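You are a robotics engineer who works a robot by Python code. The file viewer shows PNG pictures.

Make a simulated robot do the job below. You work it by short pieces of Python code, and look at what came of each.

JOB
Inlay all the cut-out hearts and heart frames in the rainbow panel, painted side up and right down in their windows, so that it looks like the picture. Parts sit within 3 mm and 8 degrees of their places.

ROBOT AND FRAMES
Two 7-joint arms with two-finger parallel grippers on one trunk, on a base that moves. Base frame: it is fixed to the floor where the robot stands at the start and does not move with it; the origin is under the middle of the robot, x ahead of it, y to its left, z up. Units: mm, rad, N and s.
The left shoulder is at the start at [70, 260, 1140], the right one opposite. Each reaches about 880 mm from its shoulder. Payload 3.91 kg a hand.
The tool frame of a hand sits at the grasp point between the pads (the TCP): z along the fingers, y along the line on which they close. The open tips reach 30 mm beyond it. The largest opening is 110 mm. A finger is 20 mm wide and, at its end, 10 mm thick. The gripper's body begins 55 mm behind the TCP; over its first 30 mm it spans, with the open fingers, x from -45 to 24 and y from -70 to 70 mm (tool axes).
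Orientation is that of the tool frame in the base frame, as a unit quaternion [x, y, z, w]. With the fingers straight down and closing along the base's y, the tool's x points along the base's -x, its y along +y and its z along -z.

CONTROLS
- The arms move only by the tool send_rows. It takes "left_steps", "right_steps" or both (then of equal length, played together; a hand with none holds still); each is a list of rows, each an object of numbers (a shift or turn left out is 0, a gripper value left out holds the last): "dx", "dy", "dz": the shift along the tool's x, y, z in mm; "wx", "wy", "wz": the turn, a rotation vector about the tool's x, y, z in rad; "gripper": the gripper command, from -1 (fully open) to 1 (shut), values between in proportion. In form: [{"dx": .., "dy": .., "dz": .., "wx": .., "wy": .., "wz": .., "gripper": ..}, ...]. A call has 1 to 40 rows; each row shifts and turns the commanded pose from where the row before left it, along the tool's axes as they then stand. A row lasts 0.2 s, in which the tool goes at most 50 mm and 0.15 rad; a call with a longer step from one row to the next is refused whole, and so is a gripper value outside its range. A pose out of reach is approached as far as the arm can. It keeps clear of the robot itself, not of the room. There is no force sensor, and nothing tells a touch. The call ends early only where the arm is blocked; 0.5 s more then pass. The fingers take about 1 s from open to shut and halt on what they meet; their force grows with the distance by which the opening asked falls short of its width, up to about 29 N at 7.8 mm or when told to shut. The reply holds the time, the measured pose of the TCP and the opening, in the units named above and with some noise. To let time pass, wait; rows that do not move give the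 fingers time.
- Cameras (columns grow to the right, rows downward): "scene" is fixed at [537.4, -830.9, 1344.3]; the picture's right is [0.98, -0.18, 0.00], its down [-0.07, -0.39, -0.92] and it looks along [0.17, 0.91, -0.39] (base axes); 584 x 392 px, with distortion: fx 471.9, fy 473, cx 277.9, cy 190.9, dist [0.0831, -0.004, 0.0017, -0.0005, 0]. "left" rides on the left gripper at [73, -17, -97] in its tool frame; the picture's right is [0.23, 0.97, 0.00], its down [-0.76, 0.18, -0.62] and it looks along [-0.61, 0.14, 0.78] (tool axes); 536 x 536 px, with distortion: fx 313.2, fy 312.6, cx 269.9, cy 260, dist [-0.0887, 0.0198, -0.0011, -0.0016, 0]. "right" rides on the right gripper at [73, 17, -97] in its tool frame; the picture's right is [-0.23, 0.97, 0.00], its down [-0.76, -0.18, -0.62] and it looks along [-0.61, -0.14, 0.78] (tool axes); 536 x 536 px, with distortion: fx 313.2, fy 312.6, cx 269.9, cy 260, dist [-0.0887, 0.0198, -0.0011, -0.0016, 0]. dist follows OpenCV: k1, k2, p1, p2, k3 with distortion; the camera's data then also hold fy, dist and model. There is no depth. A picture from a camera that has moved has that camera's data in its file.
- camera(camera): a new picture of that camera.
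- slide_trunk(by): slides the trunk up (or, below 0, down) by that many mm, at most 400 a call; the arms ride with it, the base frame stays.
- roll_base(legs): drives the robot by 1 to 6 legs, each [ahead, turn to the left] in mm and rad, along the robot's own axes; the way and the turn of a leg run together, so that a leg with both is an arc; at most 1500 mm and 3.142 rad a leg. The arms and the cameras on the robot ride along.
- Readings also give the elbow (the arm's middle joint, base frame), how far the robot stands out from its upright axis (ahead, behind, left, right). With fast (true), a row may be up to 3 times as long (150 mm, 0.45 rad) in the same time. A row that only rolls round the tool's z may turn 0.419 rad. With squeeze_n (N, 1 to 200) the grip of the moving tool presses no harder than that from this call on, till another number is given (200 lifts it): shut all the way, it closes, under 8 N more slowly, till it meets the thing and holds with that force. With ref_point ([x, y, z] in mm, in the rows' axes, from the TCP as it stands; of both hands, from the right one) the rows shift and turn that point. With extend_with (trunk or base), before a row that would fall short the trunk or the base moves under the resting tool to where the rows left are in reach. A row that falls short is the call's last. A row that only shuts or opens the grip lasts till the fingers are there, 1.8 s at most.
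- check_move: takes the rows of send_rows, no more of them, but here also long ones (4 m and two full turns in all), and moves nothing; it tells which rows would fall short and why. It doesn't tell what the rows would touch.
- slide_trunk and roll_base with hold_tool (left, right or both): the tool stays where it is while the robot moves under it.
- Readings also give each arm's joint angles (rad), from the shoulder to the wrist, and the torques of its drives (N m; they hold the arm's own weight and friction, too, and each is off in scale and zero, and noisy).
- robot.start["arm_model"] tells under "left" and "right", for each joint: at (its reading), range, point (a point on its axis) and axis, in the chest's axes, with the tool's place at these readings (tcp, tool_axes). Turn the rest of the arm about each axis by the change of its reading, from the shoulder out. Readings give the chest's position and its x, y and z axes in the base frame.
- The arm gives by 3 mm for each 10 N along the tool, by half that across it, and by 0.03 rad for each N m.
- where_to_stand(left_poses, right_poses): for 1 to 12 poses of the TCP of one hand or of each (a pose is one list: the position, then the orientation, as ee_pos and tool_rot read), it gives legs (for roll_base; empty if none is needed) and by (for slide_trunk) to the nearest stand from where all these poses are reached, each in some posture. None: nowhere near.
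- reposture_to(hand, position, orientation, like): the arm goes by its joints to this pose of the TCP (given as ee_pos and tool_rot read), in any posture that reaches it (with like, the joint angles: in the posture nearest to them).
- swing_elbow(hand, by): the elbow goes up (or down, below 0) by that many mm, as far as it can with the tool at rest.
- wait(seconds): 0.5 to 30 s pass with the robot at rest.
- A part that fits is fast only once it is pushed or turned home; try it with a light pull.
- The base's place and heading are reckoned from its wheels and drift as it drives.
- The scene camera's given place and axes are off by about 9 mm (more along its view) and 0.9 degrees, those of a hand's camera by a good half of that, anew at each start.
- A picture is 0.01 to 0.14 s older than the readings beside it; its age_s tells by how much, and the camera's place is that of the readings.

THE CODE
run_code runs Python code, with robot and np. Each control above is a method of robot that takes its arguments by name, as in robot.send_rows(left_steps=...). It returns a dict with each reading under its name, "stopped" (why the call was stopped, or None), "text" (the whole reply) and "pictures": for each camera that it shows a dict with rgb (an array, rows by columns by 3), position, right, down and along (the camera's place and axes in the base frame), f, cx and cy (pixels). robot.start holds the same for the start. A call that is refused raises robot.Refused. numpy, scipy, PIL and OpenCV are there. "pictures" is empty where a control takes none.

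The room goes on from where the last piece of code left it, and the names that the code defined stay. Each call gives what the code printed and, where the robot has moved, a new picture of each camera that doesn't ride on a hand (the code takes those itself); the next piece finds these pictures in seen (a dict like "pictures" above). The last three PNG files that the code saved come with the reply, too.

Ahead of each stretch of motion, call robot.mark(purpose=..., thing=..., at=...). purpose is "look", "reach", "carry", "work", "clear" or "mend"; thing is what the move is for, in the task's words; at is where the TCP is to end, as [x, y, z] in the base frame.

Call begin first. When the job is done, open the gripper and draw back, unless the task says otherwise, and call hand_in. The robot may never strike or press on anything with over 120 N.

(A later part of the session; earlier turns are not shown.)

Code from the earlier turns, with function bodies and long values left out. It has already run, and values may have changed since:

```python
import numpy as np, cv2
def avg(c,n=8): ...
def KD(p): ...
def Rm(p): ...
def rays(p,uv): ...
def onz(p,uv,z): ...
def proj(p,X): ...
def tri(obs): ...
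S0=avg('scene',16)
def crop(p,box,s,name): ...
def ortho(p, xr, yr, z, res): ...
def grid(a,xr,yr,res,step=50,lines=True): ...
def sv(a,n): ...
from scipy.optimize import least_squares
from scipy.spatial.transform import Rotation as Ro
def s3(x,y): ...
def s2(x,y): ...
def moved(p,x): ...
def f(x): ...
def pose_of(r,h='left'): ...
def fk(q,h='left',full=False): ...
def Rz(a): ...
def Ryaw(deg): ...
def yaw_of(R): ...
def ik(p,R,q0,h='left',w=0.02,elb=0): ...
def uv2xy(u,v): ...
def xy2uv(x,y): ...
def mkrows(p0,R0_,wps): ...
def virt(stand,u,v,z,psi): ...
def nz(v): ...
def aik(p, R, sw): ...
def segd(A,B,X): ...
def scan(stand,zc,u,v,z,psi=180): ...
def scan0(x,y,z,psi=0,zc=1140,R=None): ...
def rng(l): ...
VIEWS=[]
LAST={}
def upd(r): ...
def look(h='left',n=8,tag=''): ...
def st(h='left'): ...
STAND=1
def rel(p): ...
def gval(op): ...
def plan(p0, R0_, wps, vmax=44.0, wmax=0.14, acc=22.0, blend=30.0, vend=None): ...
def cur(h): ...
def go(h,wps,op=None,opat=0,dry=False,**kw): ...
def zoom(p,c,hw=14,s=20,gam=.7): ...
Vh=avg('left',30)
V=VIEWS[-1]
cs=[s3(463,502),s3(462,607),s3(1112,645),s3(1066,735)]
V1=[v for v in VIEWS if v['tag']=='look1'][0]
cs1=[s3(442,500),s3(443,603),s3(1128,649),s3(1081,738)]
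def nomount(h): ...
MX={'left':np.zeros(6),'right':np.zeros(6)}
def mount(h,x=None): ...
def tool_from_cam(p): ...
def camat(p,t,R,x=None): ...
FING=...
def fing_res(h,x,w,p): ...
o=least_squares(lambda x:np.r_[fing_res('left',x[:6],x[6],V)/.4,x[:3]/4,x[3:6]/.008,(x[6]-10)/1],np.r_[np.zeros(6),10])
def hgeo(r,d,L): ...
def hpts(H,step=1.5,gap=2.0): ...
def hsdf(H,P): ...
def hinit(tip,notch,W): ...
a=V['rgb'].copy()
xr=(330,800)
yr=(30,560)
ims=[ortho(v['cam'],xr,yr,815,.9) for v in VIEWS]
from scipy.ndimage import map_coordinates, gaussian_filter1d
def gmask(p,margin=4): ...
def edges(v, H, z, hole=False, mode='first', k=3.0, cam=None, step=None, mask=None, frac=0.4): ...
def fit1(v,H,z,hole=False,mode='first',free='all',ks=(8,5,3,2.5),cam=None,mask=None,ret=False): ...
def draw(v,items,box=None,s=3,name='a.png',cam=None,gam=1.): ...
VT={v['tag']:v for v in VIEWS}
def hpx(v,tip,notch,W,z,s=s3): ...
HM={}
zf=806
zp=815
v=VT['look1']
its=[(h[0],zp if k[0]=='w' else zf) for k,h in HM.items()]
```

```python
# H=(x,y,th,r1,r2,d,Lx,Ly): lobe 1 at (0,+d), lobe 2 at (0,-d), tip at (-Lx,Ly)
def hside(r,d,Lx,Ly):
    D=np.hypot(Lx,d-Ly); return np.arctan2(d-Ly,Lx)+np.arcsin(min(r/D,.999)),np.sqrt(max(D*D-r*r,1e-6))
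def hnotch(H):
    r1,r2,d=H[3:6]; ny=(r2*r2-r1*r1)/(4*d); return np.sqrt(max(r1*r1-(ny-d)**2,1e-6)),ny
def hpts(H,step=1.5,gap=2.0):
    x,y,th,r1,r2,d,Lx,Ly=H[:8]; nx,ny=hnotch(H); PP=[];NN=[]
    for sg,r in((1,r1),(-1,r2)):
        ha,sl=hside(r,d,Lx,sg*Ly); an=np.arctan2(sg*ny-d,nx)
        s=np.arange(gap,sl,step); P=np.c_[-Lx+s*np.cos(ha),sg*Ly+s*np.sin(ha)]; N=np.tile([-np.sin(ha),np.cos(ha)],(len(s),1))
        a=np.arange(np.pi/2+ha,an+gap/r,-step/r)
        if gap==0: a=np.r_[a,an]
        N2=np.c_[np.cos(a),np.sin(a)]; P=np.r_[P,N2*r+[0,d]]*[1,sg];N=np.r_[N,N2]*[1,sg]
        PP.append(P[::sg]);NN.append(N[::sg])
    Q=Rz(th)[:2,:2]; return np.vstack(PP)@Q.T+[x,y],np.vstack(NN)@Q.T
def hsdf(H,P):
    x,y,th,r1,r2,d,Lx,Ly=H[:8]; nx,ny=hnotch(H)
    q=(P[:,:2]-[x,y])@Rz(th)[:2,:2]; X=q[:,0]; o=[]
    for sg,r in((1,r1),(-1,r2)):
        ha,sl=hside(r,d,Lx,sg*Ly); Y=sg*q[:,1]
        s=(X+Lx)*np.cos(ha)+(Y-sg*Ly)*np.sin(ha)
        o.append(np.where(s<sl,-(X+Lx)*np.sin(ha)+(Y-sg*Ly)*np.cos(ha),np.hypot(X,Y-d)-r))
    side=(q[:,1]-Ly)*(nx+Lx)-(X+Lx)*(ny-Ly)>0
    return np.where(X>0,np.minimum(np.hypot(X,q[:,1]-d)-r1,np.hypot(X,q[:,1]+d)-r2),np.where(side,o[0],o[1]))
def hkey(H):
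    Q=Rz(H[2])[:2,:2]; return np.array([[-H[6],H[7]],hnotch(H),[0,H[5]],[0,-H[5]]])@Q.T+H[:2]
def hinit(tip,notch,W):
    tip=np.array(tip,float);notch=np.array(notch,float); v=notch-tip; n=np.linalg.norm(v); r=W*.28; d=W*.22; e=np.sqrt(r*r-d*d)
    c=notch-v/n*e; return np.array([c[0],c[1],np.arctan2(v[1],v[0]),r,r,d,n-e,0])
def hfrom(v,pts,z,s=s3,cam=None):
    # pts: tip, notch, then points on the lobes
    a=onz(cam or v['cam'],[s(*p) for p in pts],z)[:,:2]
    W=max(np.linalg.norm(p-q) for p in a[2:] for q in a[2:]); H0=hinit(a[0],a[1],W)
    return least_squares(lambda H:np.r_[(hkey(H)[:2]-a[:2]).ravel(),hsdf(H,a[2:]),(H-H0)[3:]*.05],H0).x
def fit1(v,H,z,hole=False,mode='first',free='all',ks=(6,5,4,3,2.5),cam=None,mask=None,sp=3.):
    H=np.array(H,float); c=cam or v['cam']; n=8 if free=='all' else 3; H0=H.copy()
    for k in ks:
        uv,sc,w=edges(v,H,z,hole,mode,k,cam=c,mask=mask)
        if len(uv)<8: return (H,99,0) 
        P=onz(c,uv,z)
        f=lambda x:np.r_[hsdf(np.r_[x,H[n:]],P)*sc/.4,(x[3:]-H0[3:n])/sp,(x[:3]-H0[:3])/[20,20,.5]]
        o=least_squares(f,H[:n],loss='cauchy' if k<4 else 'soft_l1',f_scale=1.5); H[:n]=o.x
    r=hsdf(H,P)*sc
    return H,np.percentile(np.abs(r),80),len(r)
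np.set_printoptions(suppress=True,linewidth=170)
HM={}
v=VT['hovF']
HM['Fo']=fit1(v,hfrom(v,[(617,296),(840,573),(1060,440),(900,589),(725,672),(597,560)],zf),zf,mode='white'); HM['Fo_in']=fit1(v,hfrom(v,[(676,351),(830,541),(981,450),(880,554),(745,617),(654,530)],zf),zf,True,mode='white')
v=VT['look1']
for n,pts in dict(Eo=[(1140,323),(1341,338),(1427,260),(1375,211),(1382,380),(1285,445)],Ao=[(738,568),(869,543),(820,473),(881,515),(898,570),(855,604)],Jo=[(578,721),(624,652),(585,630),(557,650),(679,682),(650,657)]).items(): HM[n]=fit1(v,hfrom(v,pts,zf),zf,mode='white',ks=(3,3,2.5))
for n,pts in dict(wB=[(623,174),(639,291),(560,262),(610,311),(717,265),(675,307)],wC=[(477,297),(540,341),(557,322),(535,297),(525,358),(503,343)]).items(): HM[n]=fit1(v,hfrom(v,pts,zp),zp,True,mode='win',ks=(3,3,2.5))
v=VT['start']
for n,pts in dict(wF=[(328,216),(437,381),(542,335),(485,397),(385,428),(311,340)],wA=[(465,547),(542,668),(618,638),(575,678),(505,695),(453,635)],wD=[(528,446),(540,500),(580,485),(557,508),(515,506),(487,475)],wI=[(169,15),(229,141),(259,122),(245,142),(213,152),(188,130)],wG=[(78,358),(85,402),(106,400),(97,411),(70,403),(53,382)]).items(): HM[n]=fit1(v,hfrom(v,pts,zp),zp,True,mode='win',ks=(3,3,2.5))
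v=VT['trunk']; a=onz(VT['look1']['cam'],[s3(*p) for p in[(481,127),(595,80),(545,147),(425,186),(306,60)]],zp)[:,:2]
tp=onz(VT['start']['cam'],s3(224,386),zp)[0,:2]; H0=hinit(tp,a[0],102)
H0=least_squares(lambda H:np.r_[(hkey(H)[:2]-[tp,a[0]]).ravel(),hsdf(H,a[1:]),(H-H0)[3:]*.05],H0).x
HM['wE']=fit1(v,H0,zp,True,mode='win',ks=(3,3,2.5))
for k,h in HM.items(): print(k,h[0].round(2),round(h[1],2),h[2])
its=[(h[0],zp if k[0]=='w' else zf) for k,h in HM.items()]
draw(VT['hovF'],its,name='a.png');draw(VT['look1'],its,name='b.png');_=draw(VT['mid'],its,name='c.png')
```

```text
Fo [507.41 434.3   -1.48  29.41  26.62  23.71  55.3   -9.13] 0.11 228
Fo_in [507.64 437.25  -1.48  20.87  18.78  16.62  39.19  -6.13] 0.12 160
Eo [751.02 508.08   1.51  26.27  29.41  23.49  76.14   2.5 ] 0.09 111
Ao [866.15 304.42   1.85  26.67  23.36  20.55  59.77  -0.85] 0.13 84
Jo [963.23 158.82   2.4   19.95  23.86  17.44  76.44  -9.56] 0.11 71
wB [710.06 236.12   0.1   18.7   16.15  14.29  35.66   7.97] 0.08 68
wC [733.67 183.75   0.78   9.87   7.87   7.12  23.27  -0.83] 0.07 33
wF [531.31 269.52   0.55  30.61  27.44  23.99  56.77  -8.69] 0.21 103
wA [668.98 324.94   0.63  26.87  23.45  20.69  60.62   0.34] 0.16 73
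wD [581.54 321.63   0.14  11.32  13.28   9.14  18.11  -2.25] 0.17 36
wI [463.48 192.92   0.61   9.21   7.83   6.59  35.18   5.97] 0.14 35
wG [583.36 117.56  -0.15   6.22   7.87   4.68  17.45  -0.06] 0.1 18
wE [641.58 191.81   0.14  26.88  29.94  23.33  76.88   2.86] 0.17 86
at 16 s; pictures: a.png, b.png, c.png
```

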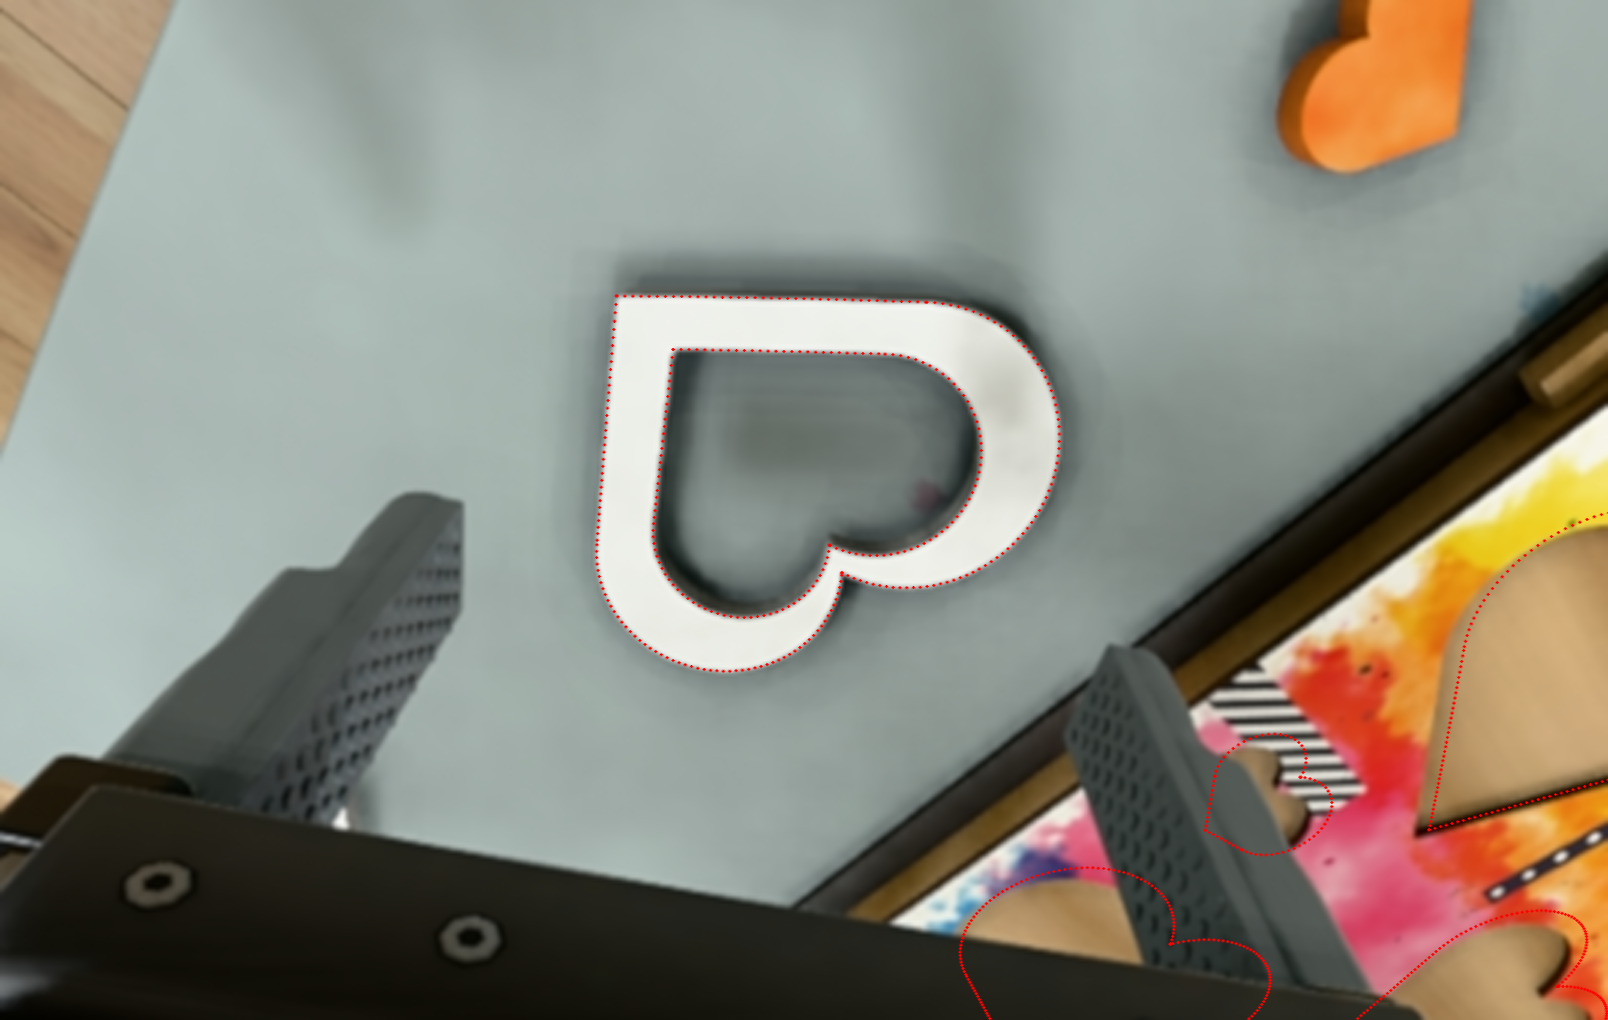

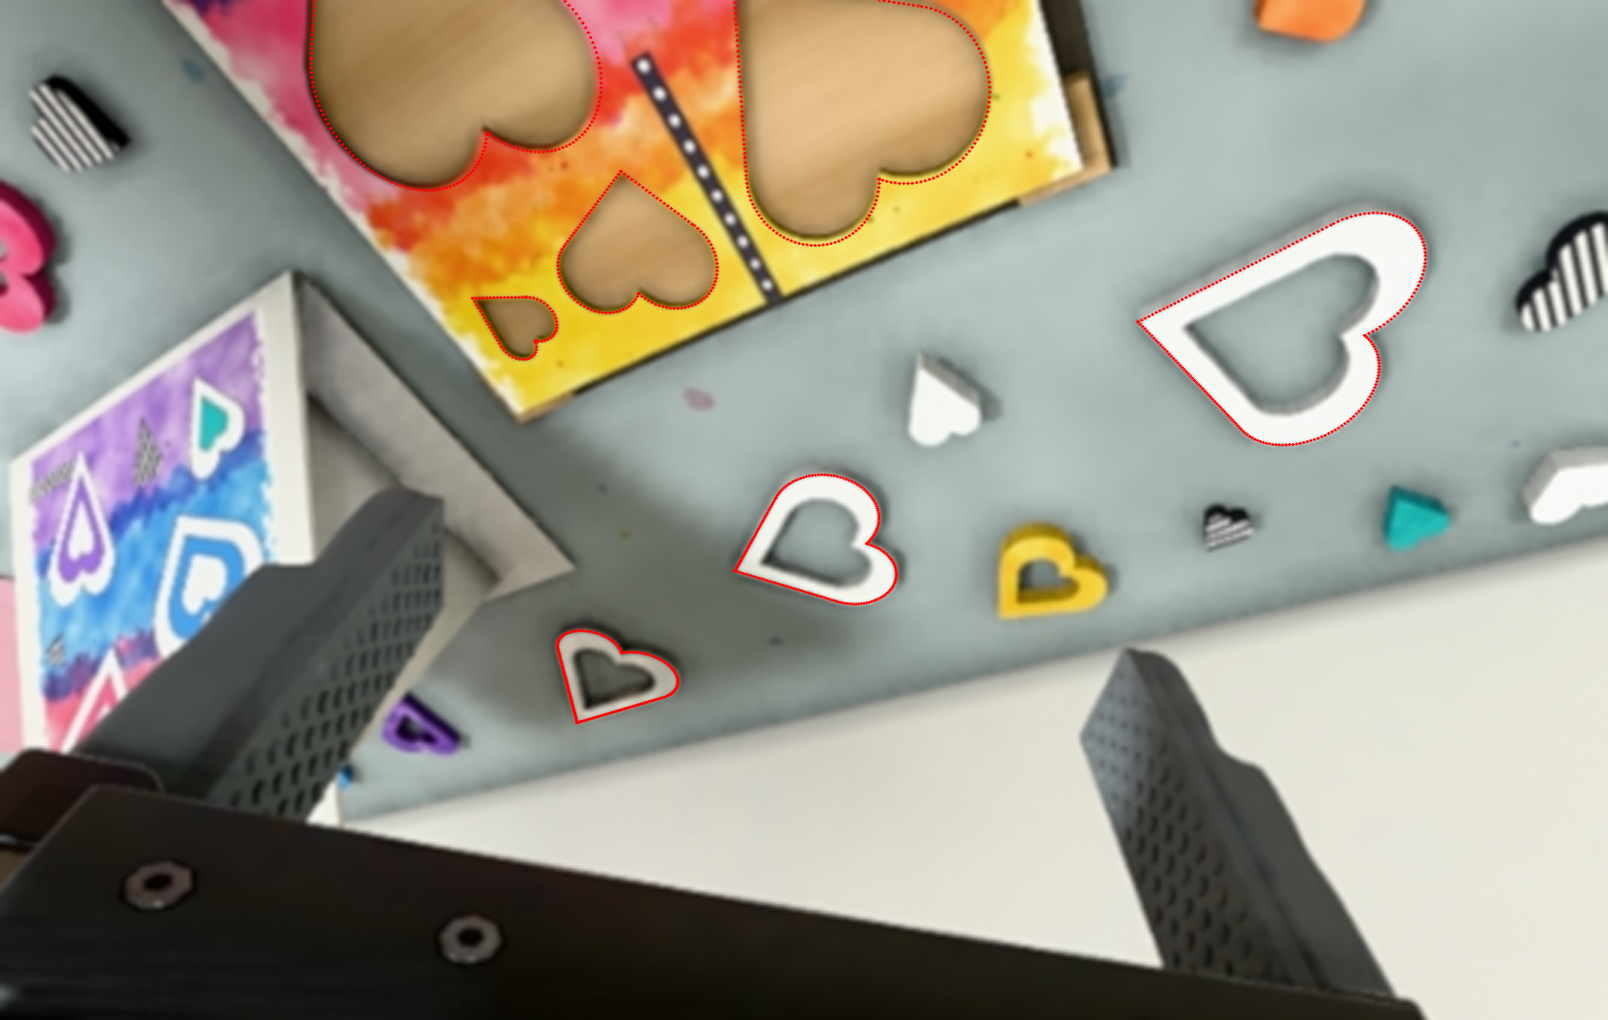

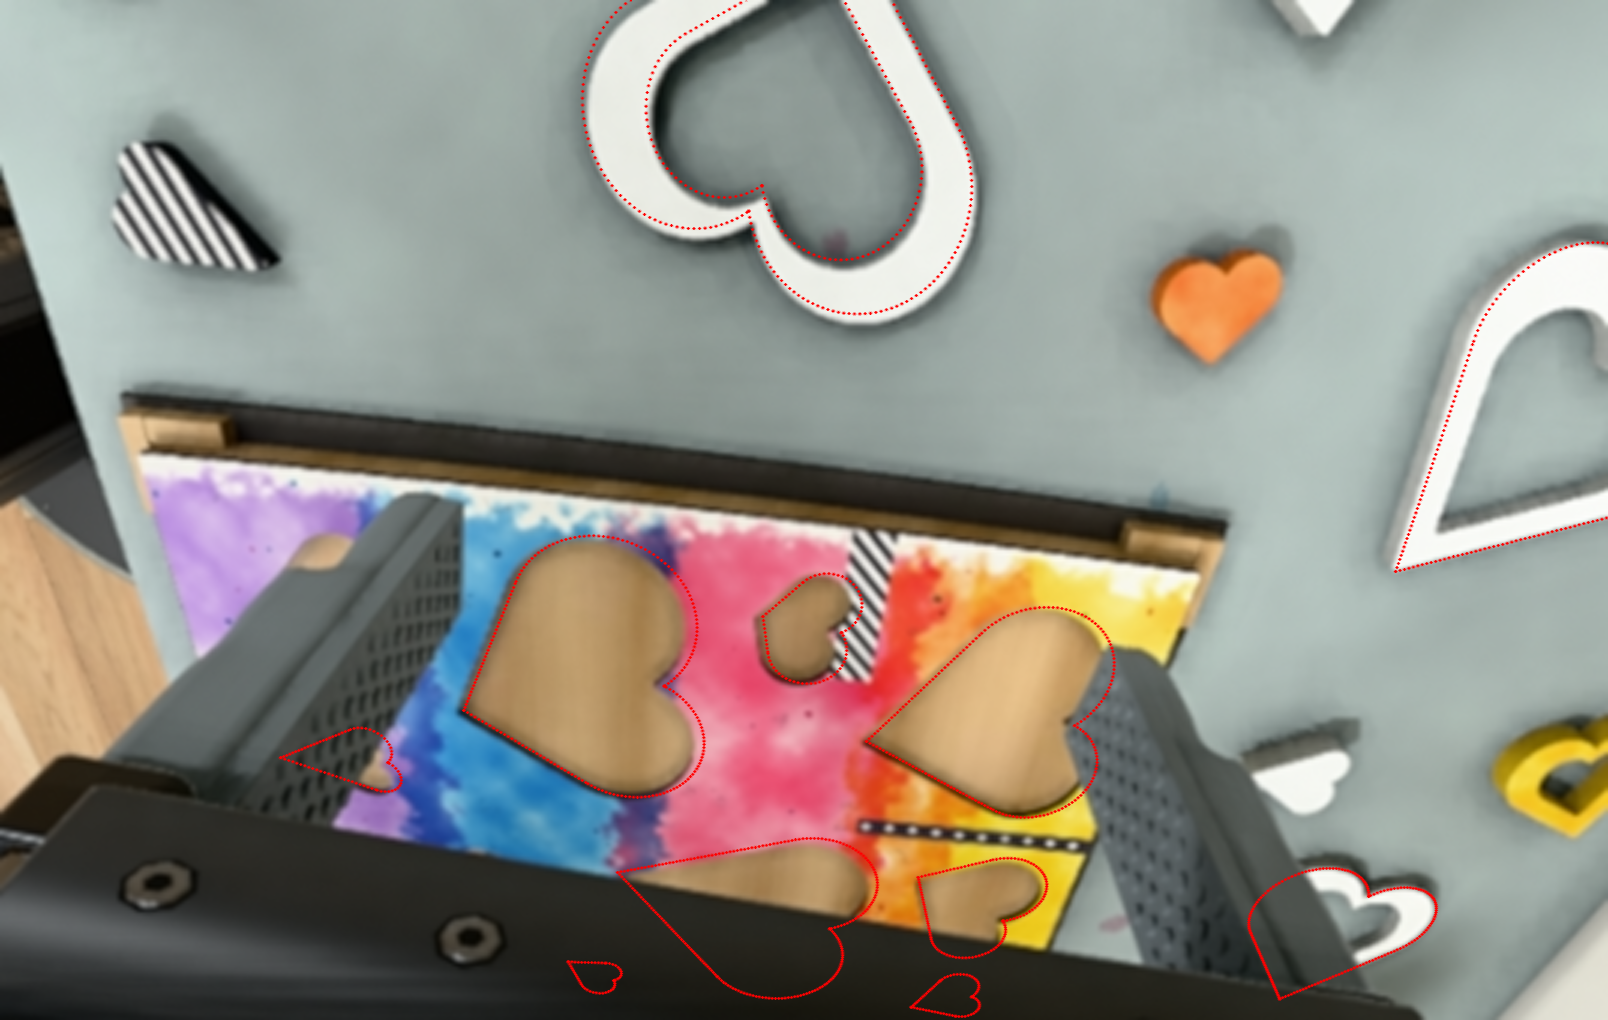

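```python
from scipy.sparse import lil_matrix
OBJ={k:dict(H=h[0].copy(),z='zp' if k[0]=='w' else 'zf',hole=(k[0]=='w' or k.endswith('_in')),mode='win' if k[0]=='w' else 'white') for k,h in HM.items()}
Z={'zp':815.,'zf':806.}
def gather(v,names,ks=(6,4,3),minn=20,tol=.5):
    v['obs']=v.get('obs',{})
    for k in names:
        o=OBJ[k]; z=Z[o['z']]
        H,e,n=fit1(v,o['H'],z,o['hole'],o['mode'],free='pose',ks=ks)
        if n<minn or e>1.2: v['obs'].pop(k,None); continue
        H,e,n=fit1(v,H,z,o['hole'],o['mode'],ks=(2.5,),sp=.7)
        if e>tol: v['obs'].pop(k,None); continue
        uv,sc,w=edges(v,H,z,o['hole'],o['mode'],2.5); good=np.abs(hsdf(H,onz(v['cam'],uv,z))*sc)<.8
        K,D=KD(v); nn=cv2.undistortPointsIter(uv[good].reshape(-1,1,2),K,D,None,None,(3,50,1e-9)).reshape(-1,2)
        v['obs'][k]=(np.c_[nn,np.ones(len(nn))],sc[good],w[good])
BIAS=np.zeros(4)
def ba(views,hands=('left',),sc_cam=(1.,.002),sc_ee=(1.,.003),verbose=True,fixobj=()):
    global BIAS
    names=sorted({k for v in views for k in v['obs']}); zs=sorted({OBJ[k]['z'] for k in names})
    idx={};n=0
    def add(k,m):
        nonlocal n; idx[k]=slice(n,n+m); n+=m
    for h in hands: add(h,7)
    add('bias',4)
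    for z in zs: add(z,1)
    for k in names: add(k,8)
    for i in range(len(views)): add(i,6)
    x0=np.zeros(n)
    for h in hands: x0[idx[h]]=np.r_[MX[h],9.7]
    for z in zs: x0[idx[z]]=Z[z]
    for k in names: x0[idx[k]]=OBJ[k]['H']
    for i,v in enumerate(views): x0[idx[i]]=v.get('dx',np.zeros(6))
    x0[idx['bias']]=BIAS
    blocks=[]
    def vpose(v,d): return v['T0'][0]+d[:3],cv2.Rodrigues(d[3:].copy())[0]@v['T0'][1]
    for i,v in enumerate(views):
        h=v['hand']; ee=np.r_[v['tcp']-v['T0'][0],Ro.from_matrix(v['R']@v['T0'][1].T).as_rotvec()]; v['ee']=ee
        blocks.append(([i],lambda d,ee=ee:np.r_[d/np.repeat(sc_cam,3),(d-ee)/np.repeat(sc_ee,3)],0))
        for k,(ray,sc,w) in v['obs'].items():
            def f(m,d,H,z,b,v=v,ray=ray,sc=sc,w=w,o=OBJ[k],h=h):
                t,R=vpose(v,d); c,M=mount(h,m[:6]); C=t+R@c; D=ray@(M@R.T); P=C+D*((z[0]-C[2])/D[:,2])[:,None]
                j=2 if o['mode']=='win' else 0
                return (hsdf(H,P)*sc*(-1 if o['hole'] else 1)-np.where(w,b[j+1],b[j]))/.5
            blocks.append(([h,i,k,OBJ[k]['z'],'bias'],f,1))
    for h in hands:
        p=[v for v in views if v['hand']==h][0]
        blocks.append(([h],lambda m,h=h,p=p:np.r_[fing_res(h,m[:6],m[6],p)/.4,m[:3]/5,m[3:6]/.009,(m[6]-10)/.5],0))
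    blocks.append((['bias'],lambda b:b/.3,0))
    for k in names: blocks.append(([k],lambda H,H0=OBJ[k]['H'].copy():(H-H0)/[30,30,1,3,3,3,5,5],0))
    x=x0
    for it in range(7):
        A=np.eye(n)*1e-9;g=np.zeros(n);cost=0
        for keys,f,rob in blocks:
            a=[x[idx[k]].copy() for k in keys]; r=f(*a); J=[];cols=[]
            for ai,k in zip(a,keys):
                for j in range(len(ai)):
                    ai[j]+=1e-5; J.append((f(*a)-r)/1e-5); ai[j]-=1e-5; cols.append(idx[k].start+j)
            J=np.array(J); wt=1/(1+(r/.6)**2) if (rob and it>1) else np.ones(len(r))
            A[np.ix_(cols,cols)]+=(J*wt)@J.T; g[cols]+=(J*wt)@r; cost+=(wt*r*r).sum()
        x=x-np.linalg.solve(A,g)
    sd=np.sqrt(np.diag(np.linalg.inv(A)))
    for h in hands: MX[h]=x[idx[h]][:6].copy()
    BIAS=x[idx['bias']].copy()
    for z in zs: Z[z]=x[idx[z]][0]
    for k in names: OBJ[k]['H']=x[idx[k]].copy()
    for i,v in enumerate(views): v['dx']=x[idx[i]].copy(); v['cam']=camat(v,*vpose(v,v['dx']))
    if verbose:
        print('cost',round(cost,1),'bias',BIAS.round(2))
        for h in hands: print(h,x[idx[h]].round(4),'sd',sd[idx[h]].round(4))
        print({z:(round(Z[z],2),round(sd[idx[z]][0],2)) for z in zs})
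        for v in views[-int(verbose) if verbose>1 else 0:]: print(v['tag'],'vs cam',(v['dx']*[1,1,1,1e3,1e3,1e3]).round(1),'vs ee',((v['dx']-v['ee'])*[1,1,1,1e3,1e3,1e3]).round(1),len(v['obs']))
for rep in range(2):
    for v in VIEWS: gather(v,list(OBJ),ks=(6,4,3) if rep==0 else (3,))
    ba(VIEWS,verbose=rep==1)
for k,o in OBJ.items(): print(k,o['H'].round(2),[v['tag'] for v in VIEWS if k in v['obs']])
```

```text
cost 202.4 bias [ 0.28  0.33  0.01 -0.31]
left [ 0.7835  3.4832 -7.5223  0.0031 -0.001  -0.0084  9.6626] sd [0.1888 0.2345 0.1943 0.001  0.0011 0.0014 0.0771]
{'zf': (np.float64(806.99), np.float64(0.93)), 'zp': (np.float64(818.65), np.float64(0.89))}
start vs cam [ 0.5 -0.4 -0.5 -0.1  1.3  0.7] vs ee [-2.1 -0.8 -0.1 -0.8  0.6  1.1] 8
rolled vs cam [-0.7 -1.2 -0.5 -1.5  0.3  0.1] vs ee [-1.1 -0.8  0.4 -1.4  0.8  2.1] 10
trunk vs cam [ 0.1 -0.6  0.3 -0.6  1.2 -1.2] vs ee [-0.1 -0.1 -1.1  1.3 -0.4  2.3] 10
look1 vs cam [ 0.4 -0.3 -0.5  0.3  0.4  0.1] vs ee [-1.6  0.4 -0.6  0.1 -2.3  0.2] 7
mid vs cam [ 0.7  0.7  0.6 -1.5  0.3 -1.5] vs ee [ 1.4  2.2 -0.4 -1.4 -3.2 -1.1] 9
hovF vs cam [ 2.3 -0.6  1.3 -0.5 -0.7  1.4] vs ee [ 0.2  1.3  1.1  0.4 -2.5 -2.4] 4
Fo [509.92 433.79  -1.48  29.28  26.5   23.75  55.24  -9.33] ['start', 'rolled', 'trunk', 'mid', 'hovF']
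Fo_in [510.12 436.71  -1.48  21.07  19.04  16.64  39.52  -6.38] ['start', 'rolled', 'trunk', 'mid', 'hovF']
Eo [749.22 507.21   1.51  25.68  28.97  23.27  75.08   1.73] ['start', 'rolled', 'trunk', 'look1', 'mid']
Ao [863.58 304.76   1.86  25.96  22.4   20.45  58.52  -0.04] ['rolled', 'trunk', 'look1', 'mid']
Jo [959.54 160.33   2.43  19.19  22.32  17.59  74.47  -6.84] ['look1']
wB [706.82 237.63   0.1   18.21  15.79  14.07  35.11   7.48] ['rolled', 'trunk', 'look1', 'mid']
wC [729.94 186.01   0.77   9.43   7.73   6.95  22.34  -1.16] ['rolled', 'trunk', 'look1']
wF [528.76 270.51   0.55  29.87  26.99  23.81  55.82  -8.93] ['start', 'rolled', 'trunk', 'mid']
wA [664.59 325.54   0.62  26.26  22.91  20.55  59.04  -0.52] ['start', 'rolled', 'trunk', 'look1', 'mid', 'hovF']
wD [578.42 322.25   0.15  10.82  12.86   9.25  17.62  -1.94] ['start', 'rolled', 'trunk', 'mid']
wI [462.03 194.32   0.62   9.15   7.69   6.34  34.51   5.96] ['start']
wG [583.36 117.56  -0.15   6.22   7.87   4.68  17.45  -0.06] []
wE [638.66 192.15   0.14  26.23  29.49  23.27  76.03   2.19] ['start', 'rolled', 'trunk', 'look1', 'mid', 'hovF']
at 16 s; pictures: none, as the robot has not moved
```

```python
def wallprof(v,H,z,hole,ts,cam=None,minang=.3):
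    c=cam or v['cam']; P,N=hpts(H,1,3); N=-N if hole else N
    P3=np.c_[P,np.full(len(P),z)]; d=c['position']-P3; tn=(d[:,:2]*N).sum(1)/d[:,2]
    uv=proj(c,P3); ok=(tn>minang)&(uv>5).all(1)&(uv<530).all(1); ok[ok]=v['mask'][uv[ok,1].astype(int),uv[ok,0].astype(int)]==0
    if ok.sum()<5: return None
    out=[]
    for t in ts:
        uv=proj(c,P3[ok]-[0,0,t]); out.append([np.mean(map_coordinates(v['rgb'][...,i],[uv[:,1],uv[:,0]],order=1)) for i in range(3)])
    return np.array(out),ok.sum()
def plotprof(L,ts,name):
    a=np.full((600,1200,3),255,np.uint8); X=lambda t:int((t-ts[0])/(ts[-1]-ts[0])*1199)
    for t in range(int(np.ceil(ts[0])),int(ts[-1])+1): cv2.line(a,(X(t),0),(X(t),600),(210,210,210),1);cv2.putText(a,str(t),(X(t)+2,595),0,.5,(0,0,0),1)
    cols=[(255,0,0),(0,150,0),(0,0,255),(200,120,0),(160,0,160),(0,160,160),(0,0,0)]
    for i,(lab,pr) in enumerate(L):
        cv2.polylines(a,[np.array([[X(t),int(590-y*2.2)] for t,y in zip(ts,pr)])],False,cols[i%7],2); cv2.putText(a,lab,(900,20+20*i),0,.6,cols[i%7],2)
    sv(a,name)
ts=np.arange(-3,12,.1);L=[]
for tag,k in [('mid','Eo'),('look1','Eo'),('hovF','Fo_in'),('look1','Ao')]:
    o=OBJ[k];r=wallprof(VT[tag],o['H'],Z[o['z']],o['hole'],ts,minang=.4)
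    if r: L.append((f'{tag} {k} {r[1]}',r[0].mean(1)))
plotprof(L,ts,'a.png');L=[]
for tag,k in [('mid','wF'),('mid','wA'),('hovF','wA'),('hovF','wE'),('look1','wB')]:
    o=OBJ[k];r=wallprof(VT[tag],o['H'],Z[o['z']],o['hole'],ts,minang=.6)
    if r: L.append((f'{tag} {k} {r[1]}',r[0].mean(1)))
plotprof(L,ts,'b.png')
# table spots
def blob(v,uv,r=7):
    x,y=int(round(uv[0])),int(round(uv[1])); a=v['rgb'][y-r:y+r+1,x-r:x+r+1]; g=(a[...,0]-a[...,1]); g=g-np.median(g); g=np.maximum(g-.3*g.max(),0)
    Y,X=np.mgrid[-r:r+1,-r:r+1]; return (x+(g*X).sum()/g.sum(),y+(g*Y).sum()/g.sum())
print(tri([(VT[t]['cam'],blob(VT[t],s3(*p))) for t,p in [('hovF',(927,495)),('mid',(835,243)),('start',(781,423))]]))
print(tri([(VT[t]['cam'],blob(VT[t],s3(*p))) for t,p in [('look1',(698,399)),('mid',(1114,924)),('start',(394,767))]]))
```

```text
(array([533.22687037, 422.19471373, 797.21569124]), [np.float64(1.0483003333361784), np.float64(1.2334638514892546), np.float64(2.2278360856443626)])
(array([780.08214934, 245.95607216, 798.81499871]), [np.float64(0.11964441321043867), np.float64(0.12430461967857698), np.float64(0.1850587093980697)])
at 16 s; pictures: a.png, b.png
```

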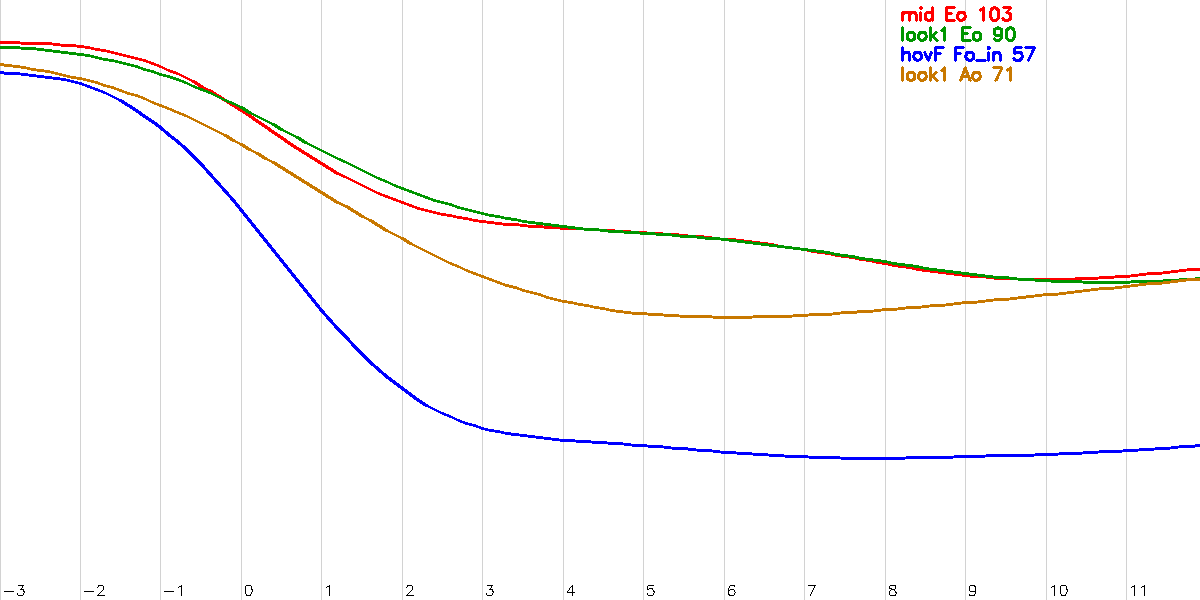

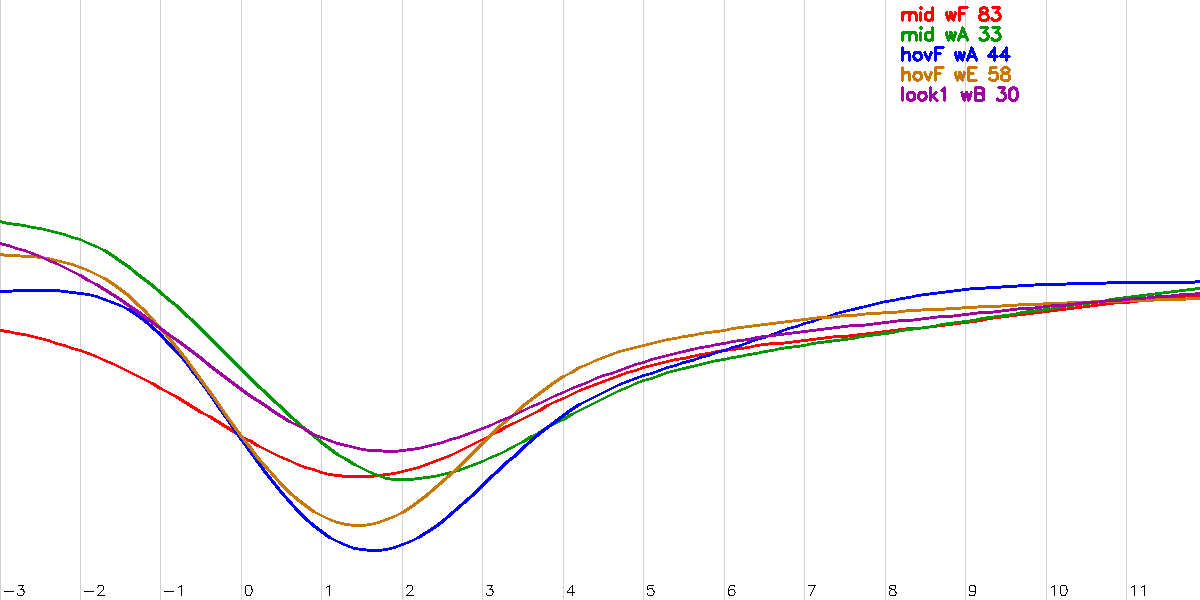

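```python
EST={}
def cur(h): return EST[h] if h in EST else pose_of(LAST,h)
def go(h,wps,op=None,opat=0,dry=False,**kw):
    p0,R0_=cur(h); send={k:kw.pop(k) for k in list(kw) if k in('squeeze_n','extend_with')}
    rows=mkrows(p0,R0_,plan(p0,R0_,wps,**kw))
    if op is not None: rows[min(opat,len(rows)-1)]['gripper']=gval(op)
    t=robot.check_move(**{h+'_steps':rows[:40]})['text']
    if dry: print(len(rows),t); return 'every row' in t
    if 'every row' not in t and 'extend_with' not in send: raise Exception(t)
    for i in range(0,len(rows),40):
        r=upd(robot.send_rows(**{h+'_steps':rows[i:i+40]},**send))
        if r['stopped'] or 'short' in r['text']: EST.pop(h,None); raise Exception(r['text'])
    EST[h]=(np.array(wps[-1][0],float),wps[-1][1])
    return r
def grip(h,op,**kw):
    return upd(robot.send_rows(**{h+'_steps':[{'gripper':1. if op is None else gval(op)}]},**kw))
def look(h='left',n=12,tag=''):
    p=avg(h,n); p['hand']=h; p['tag']=tag; p['tcp'],p['R']=pose_of(LAST,h); p['open']=LAST[h+'_opening']; p['q']=LAST[h+'_joint angles']; p['stand']=STAND
    p['T0']=tool_from_cam(p); p['est']=EST.get(h); p['cam']=camat(p,*p['T0']); p['mask']=gmask(p); p['obs']={}
    VIEWS.append(p); VT[tag]=p; return p
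def grasps(H):
    # flank on one finger, opposite lobe on the other: (centre, outward flank normal angle deg, width, foot, flank length)
    x,y,th,r1,r2,d,Lx,Ly=H[:8]; out=[]; Q=Rz(th)[:2,:2]
    for sg,r,ro in((1,r1,r2),(-1,r2,r1)):
        ha,sl=hside(r,d,Lx,sg*Ly); n=np.array([-np.sin(ha),sg*np.cos(ha)]); t=np.array([np.cos(ha),sg*np.sin(ha)]); tip=np.array([-Lx,Ly]); c=np.array([0,-sg*d])
        w=(tip-c)@n+ro; cen=c-n*ro+n*w/2; nw=Q@n
        out.append((Q@cen+[x,y],np.degrees(np.arctan2(nw[1],nw[0])),w,(c-tip)@t,sl))
    return out
def near(a,ref,per=180): return a+per*np.round((ref-a)/per)
def pe(a,b):
    return (a[0]-b[0]).round(2),(Ro.from_matrix(a[1]@b[1].T).as_rotvec()*1e3).round(1)
EST['left']=VT['hovF']['cam']['T']; print(EST['left'][0],yaw_of(EST['left'][1]),EST['left'][1][:,2])
G=grasps(OBJ['Fo']['H']);print(G)
g=min(G,key=lambda g:abs(near(g[1]+90,-129)+129)); psi=near(g[1]+90,-129); print(g,psi)
zg=Z['zf']+30-4.0
go('left',[(np.r_[g[0],zg+25],Ryaw(psi)),(np.r_[g[0],zg],Ryaw(psi))],vmax=25,acc=12,vend=4,blend=10,op=g[2]+10); st()
V=look(tag='atF'); print(pe(V['T0'],EST['left']),pe((V['tcp'],V['R']),EST['left']))
_=draw(V,[(OBJ['Fo']['H'],Z['zf']),(OBJ['Fo_in']['H'],Z['zf'])],cam=camat(V,*EST['left']))
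```

```text
[507.04716067 438.52951269 890.81973823] -129.20912541716925 [ 0.00601047 -0.00237213 -0.99997912]
[(array([492.58813995, 444.12771808]), np.float64(63.14730995101973), np.float64(80.96771614636654), np.float64(17.078744915930432), np.float64(57.34137379688607)), (array([520.66678459, 445.69441342]), np.float64(142.90121621750237), np.float64(90.91586205506063), np.float64(18.613969932485084), np.float64(50.56545458750599))]
(array([520.66678459, 445.69441342]), np.float64(142.90121621750237), np.float64(90.91586205506063), np.float64(18.613969932485084), np.float64(50.56545458750599)) -127.09878378249763
left t 17.9 pos [520.7 445.4 830.9] yaw -126.9 z-axis [-0.002  0.008 -1.   ] open 101.0 q [1.545, 1.079, -2.166, 1.892, -0.988, -0.197, 0.11] elbow [389.2, 584.1, 1230.8] chest [118.8, 0.1, 1252.4]
(array([-1.29,  1.39, -1.73]), array([5.5, 4.3, 3.8])) (array([ 0.03, -0.29, -2.09]), array([8.1, 1.8, 4. ]))
at 18 s; pictures: scene, a.png
```

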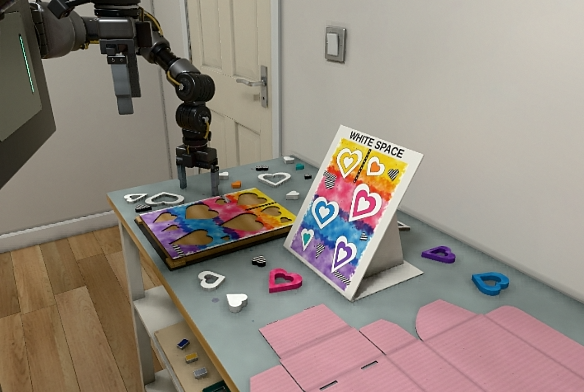

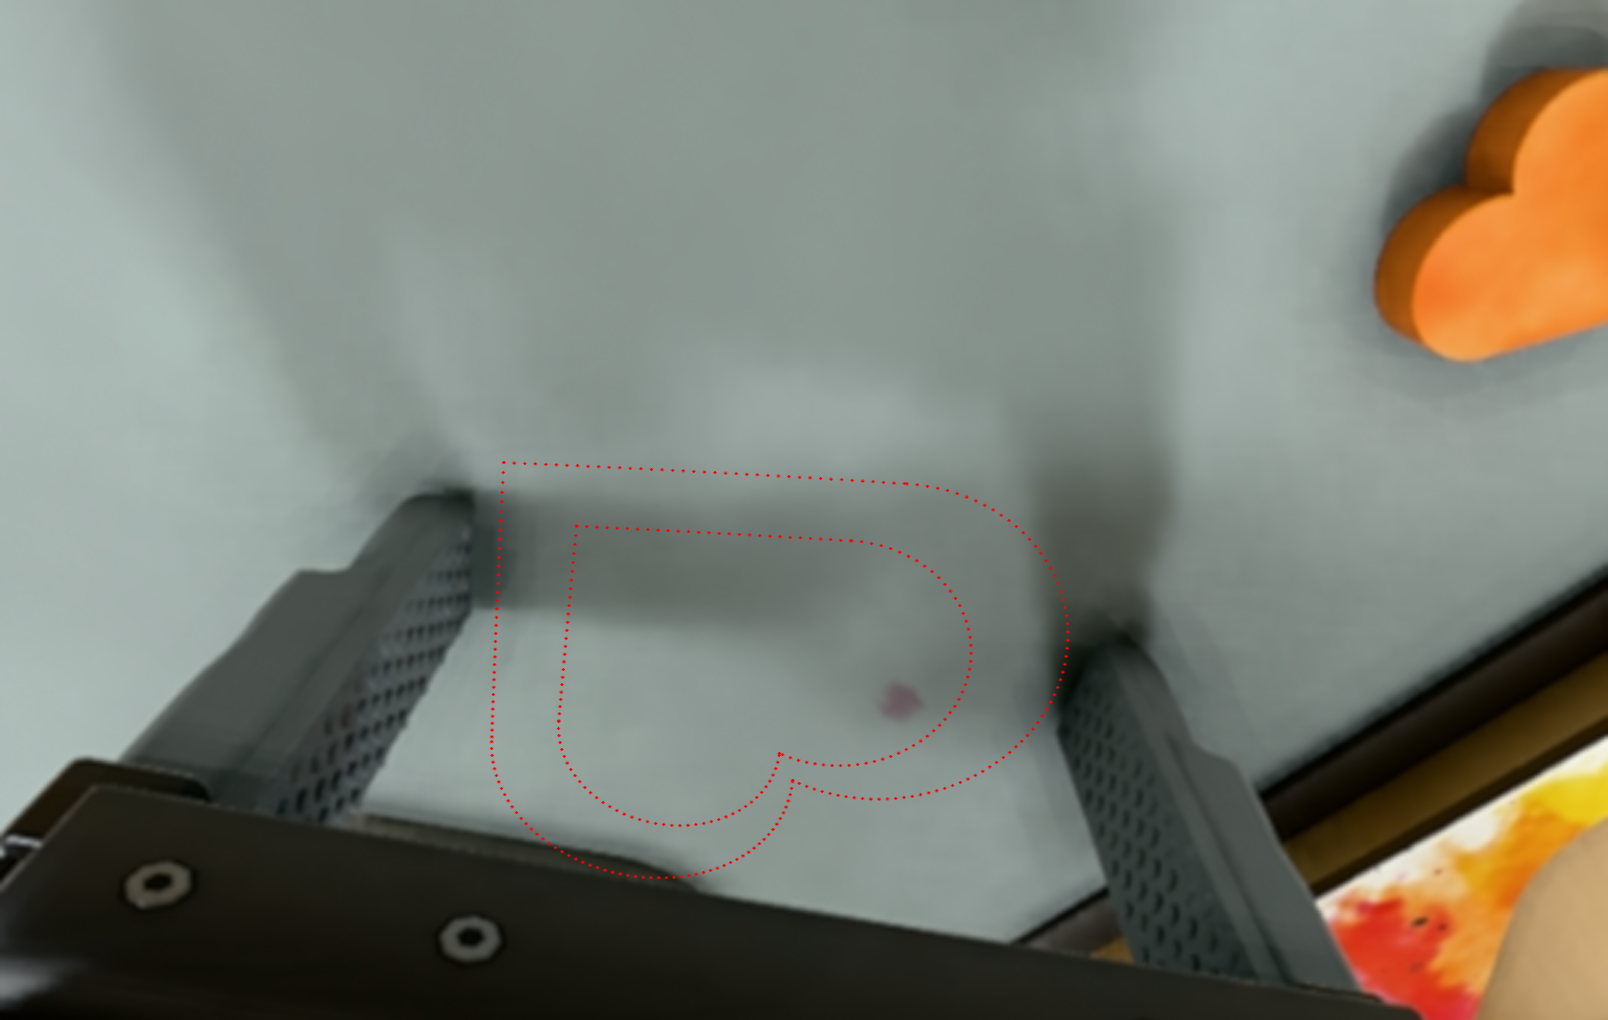

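```python
Sx=avg('scene',16)
crop(Sx,(100,130,280,240),9,'a.png'); crop(S0,(100,130,280,240),9,'b.png')
_=draw(V,[],box=(0,100,400,360),s=4,name='c.png',gam=.6)
print(LAST['text'])
p0,R0_=VT['hovF']['cam']['T']
for r_ in mkrows(p0,R0_,plan(p0,R0_,[(np.r_[g[0],zg+25],Ryaw(psi)),(np.r_[g[0],zg],Ryaw(psi))],vmax=25,acc=12,vend=4,blend=10)): print({k:round(x,3) for k,x in r_.items()})
```

```text
time: 17.9
left_ee_pos: [520.7, 445.4, 830.9]
left_tool_rot: [0.894, 0.447, 0.001, -0.004]
left_opening: 101.0
left_joint angles: [1.545, 1.079, -2.166, 1.892, -0.988, -0.197, 0.11]
left_joint torques: [15.03, 0.61, 6.69, 1.53, -0.15, -0.07, 0.38]
left_elbow: [389.2, 584.1, 1230.8]
right_ee_pos: [431.2, -49.2, 1198.7]
right_tool_rot: [-0.001, 1.0, 0.0, 0.0]
right_opening: 110.0
right_joint angles: [2.11, 0.141, -1.283, 2.276, -1.456, 0.632, -2.461]
right_joint torques: [11.64, 1.98, 8.17, -6.66, -0.03, -0.14, -0.03]
right_elbow: [512.1, -284.6, 1453.3]
left joints allow a turn about the tool's z of: [3.142, -2.967]
trunk travel left (down, up): [-760.0, 180.0]
robot x, y, heading: [112.6, -6.1, 0.001]
stands out: [475.0, 284.0, 662.0, 363.0]
chest position: [118.8, 0.1, 1252.4]
chest axes: [[1.0, 0.0038, -0.0001], [-0.0038, 1.0, -0.0001], [0.0001, 0.0001, 1.0]]
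{'dx': 3.206, 'dy': 1.324, 'dz': 7.482, 'wx': 0.001, 'wy': -0.0, 'wz': -0.008}
{'dx': 7.138, 'dy': 3.038, 'dz': 16.742, 'wx': 0.003, 'wy': -0.001, 'wz': -0.019}
{'dx': 3.375, 'dy': 1.526, 'dz': 13.705, 'wx': 0.001, 'wy': -0.0, 'wz': -0.009}
{'dx': 0.323, 'dy': 0.15, 'dz': 10.523, 'wx': 0.0, 'wy': -0.0, 'wz': -0.001}
{'dx': 0.0, 'dy': 0.0, 'dz': 6.676, 'wx': 0.0, 'wy': 0.0, 'wz': 0.0}
{'dx': 0.0, 'dy': 0.0, 'dz': 2.749, 'wx': 0.0, 'wy': 0.0, 'wz': 0.0}
at 18 s; pictures: a.png, b.png, c.png
```

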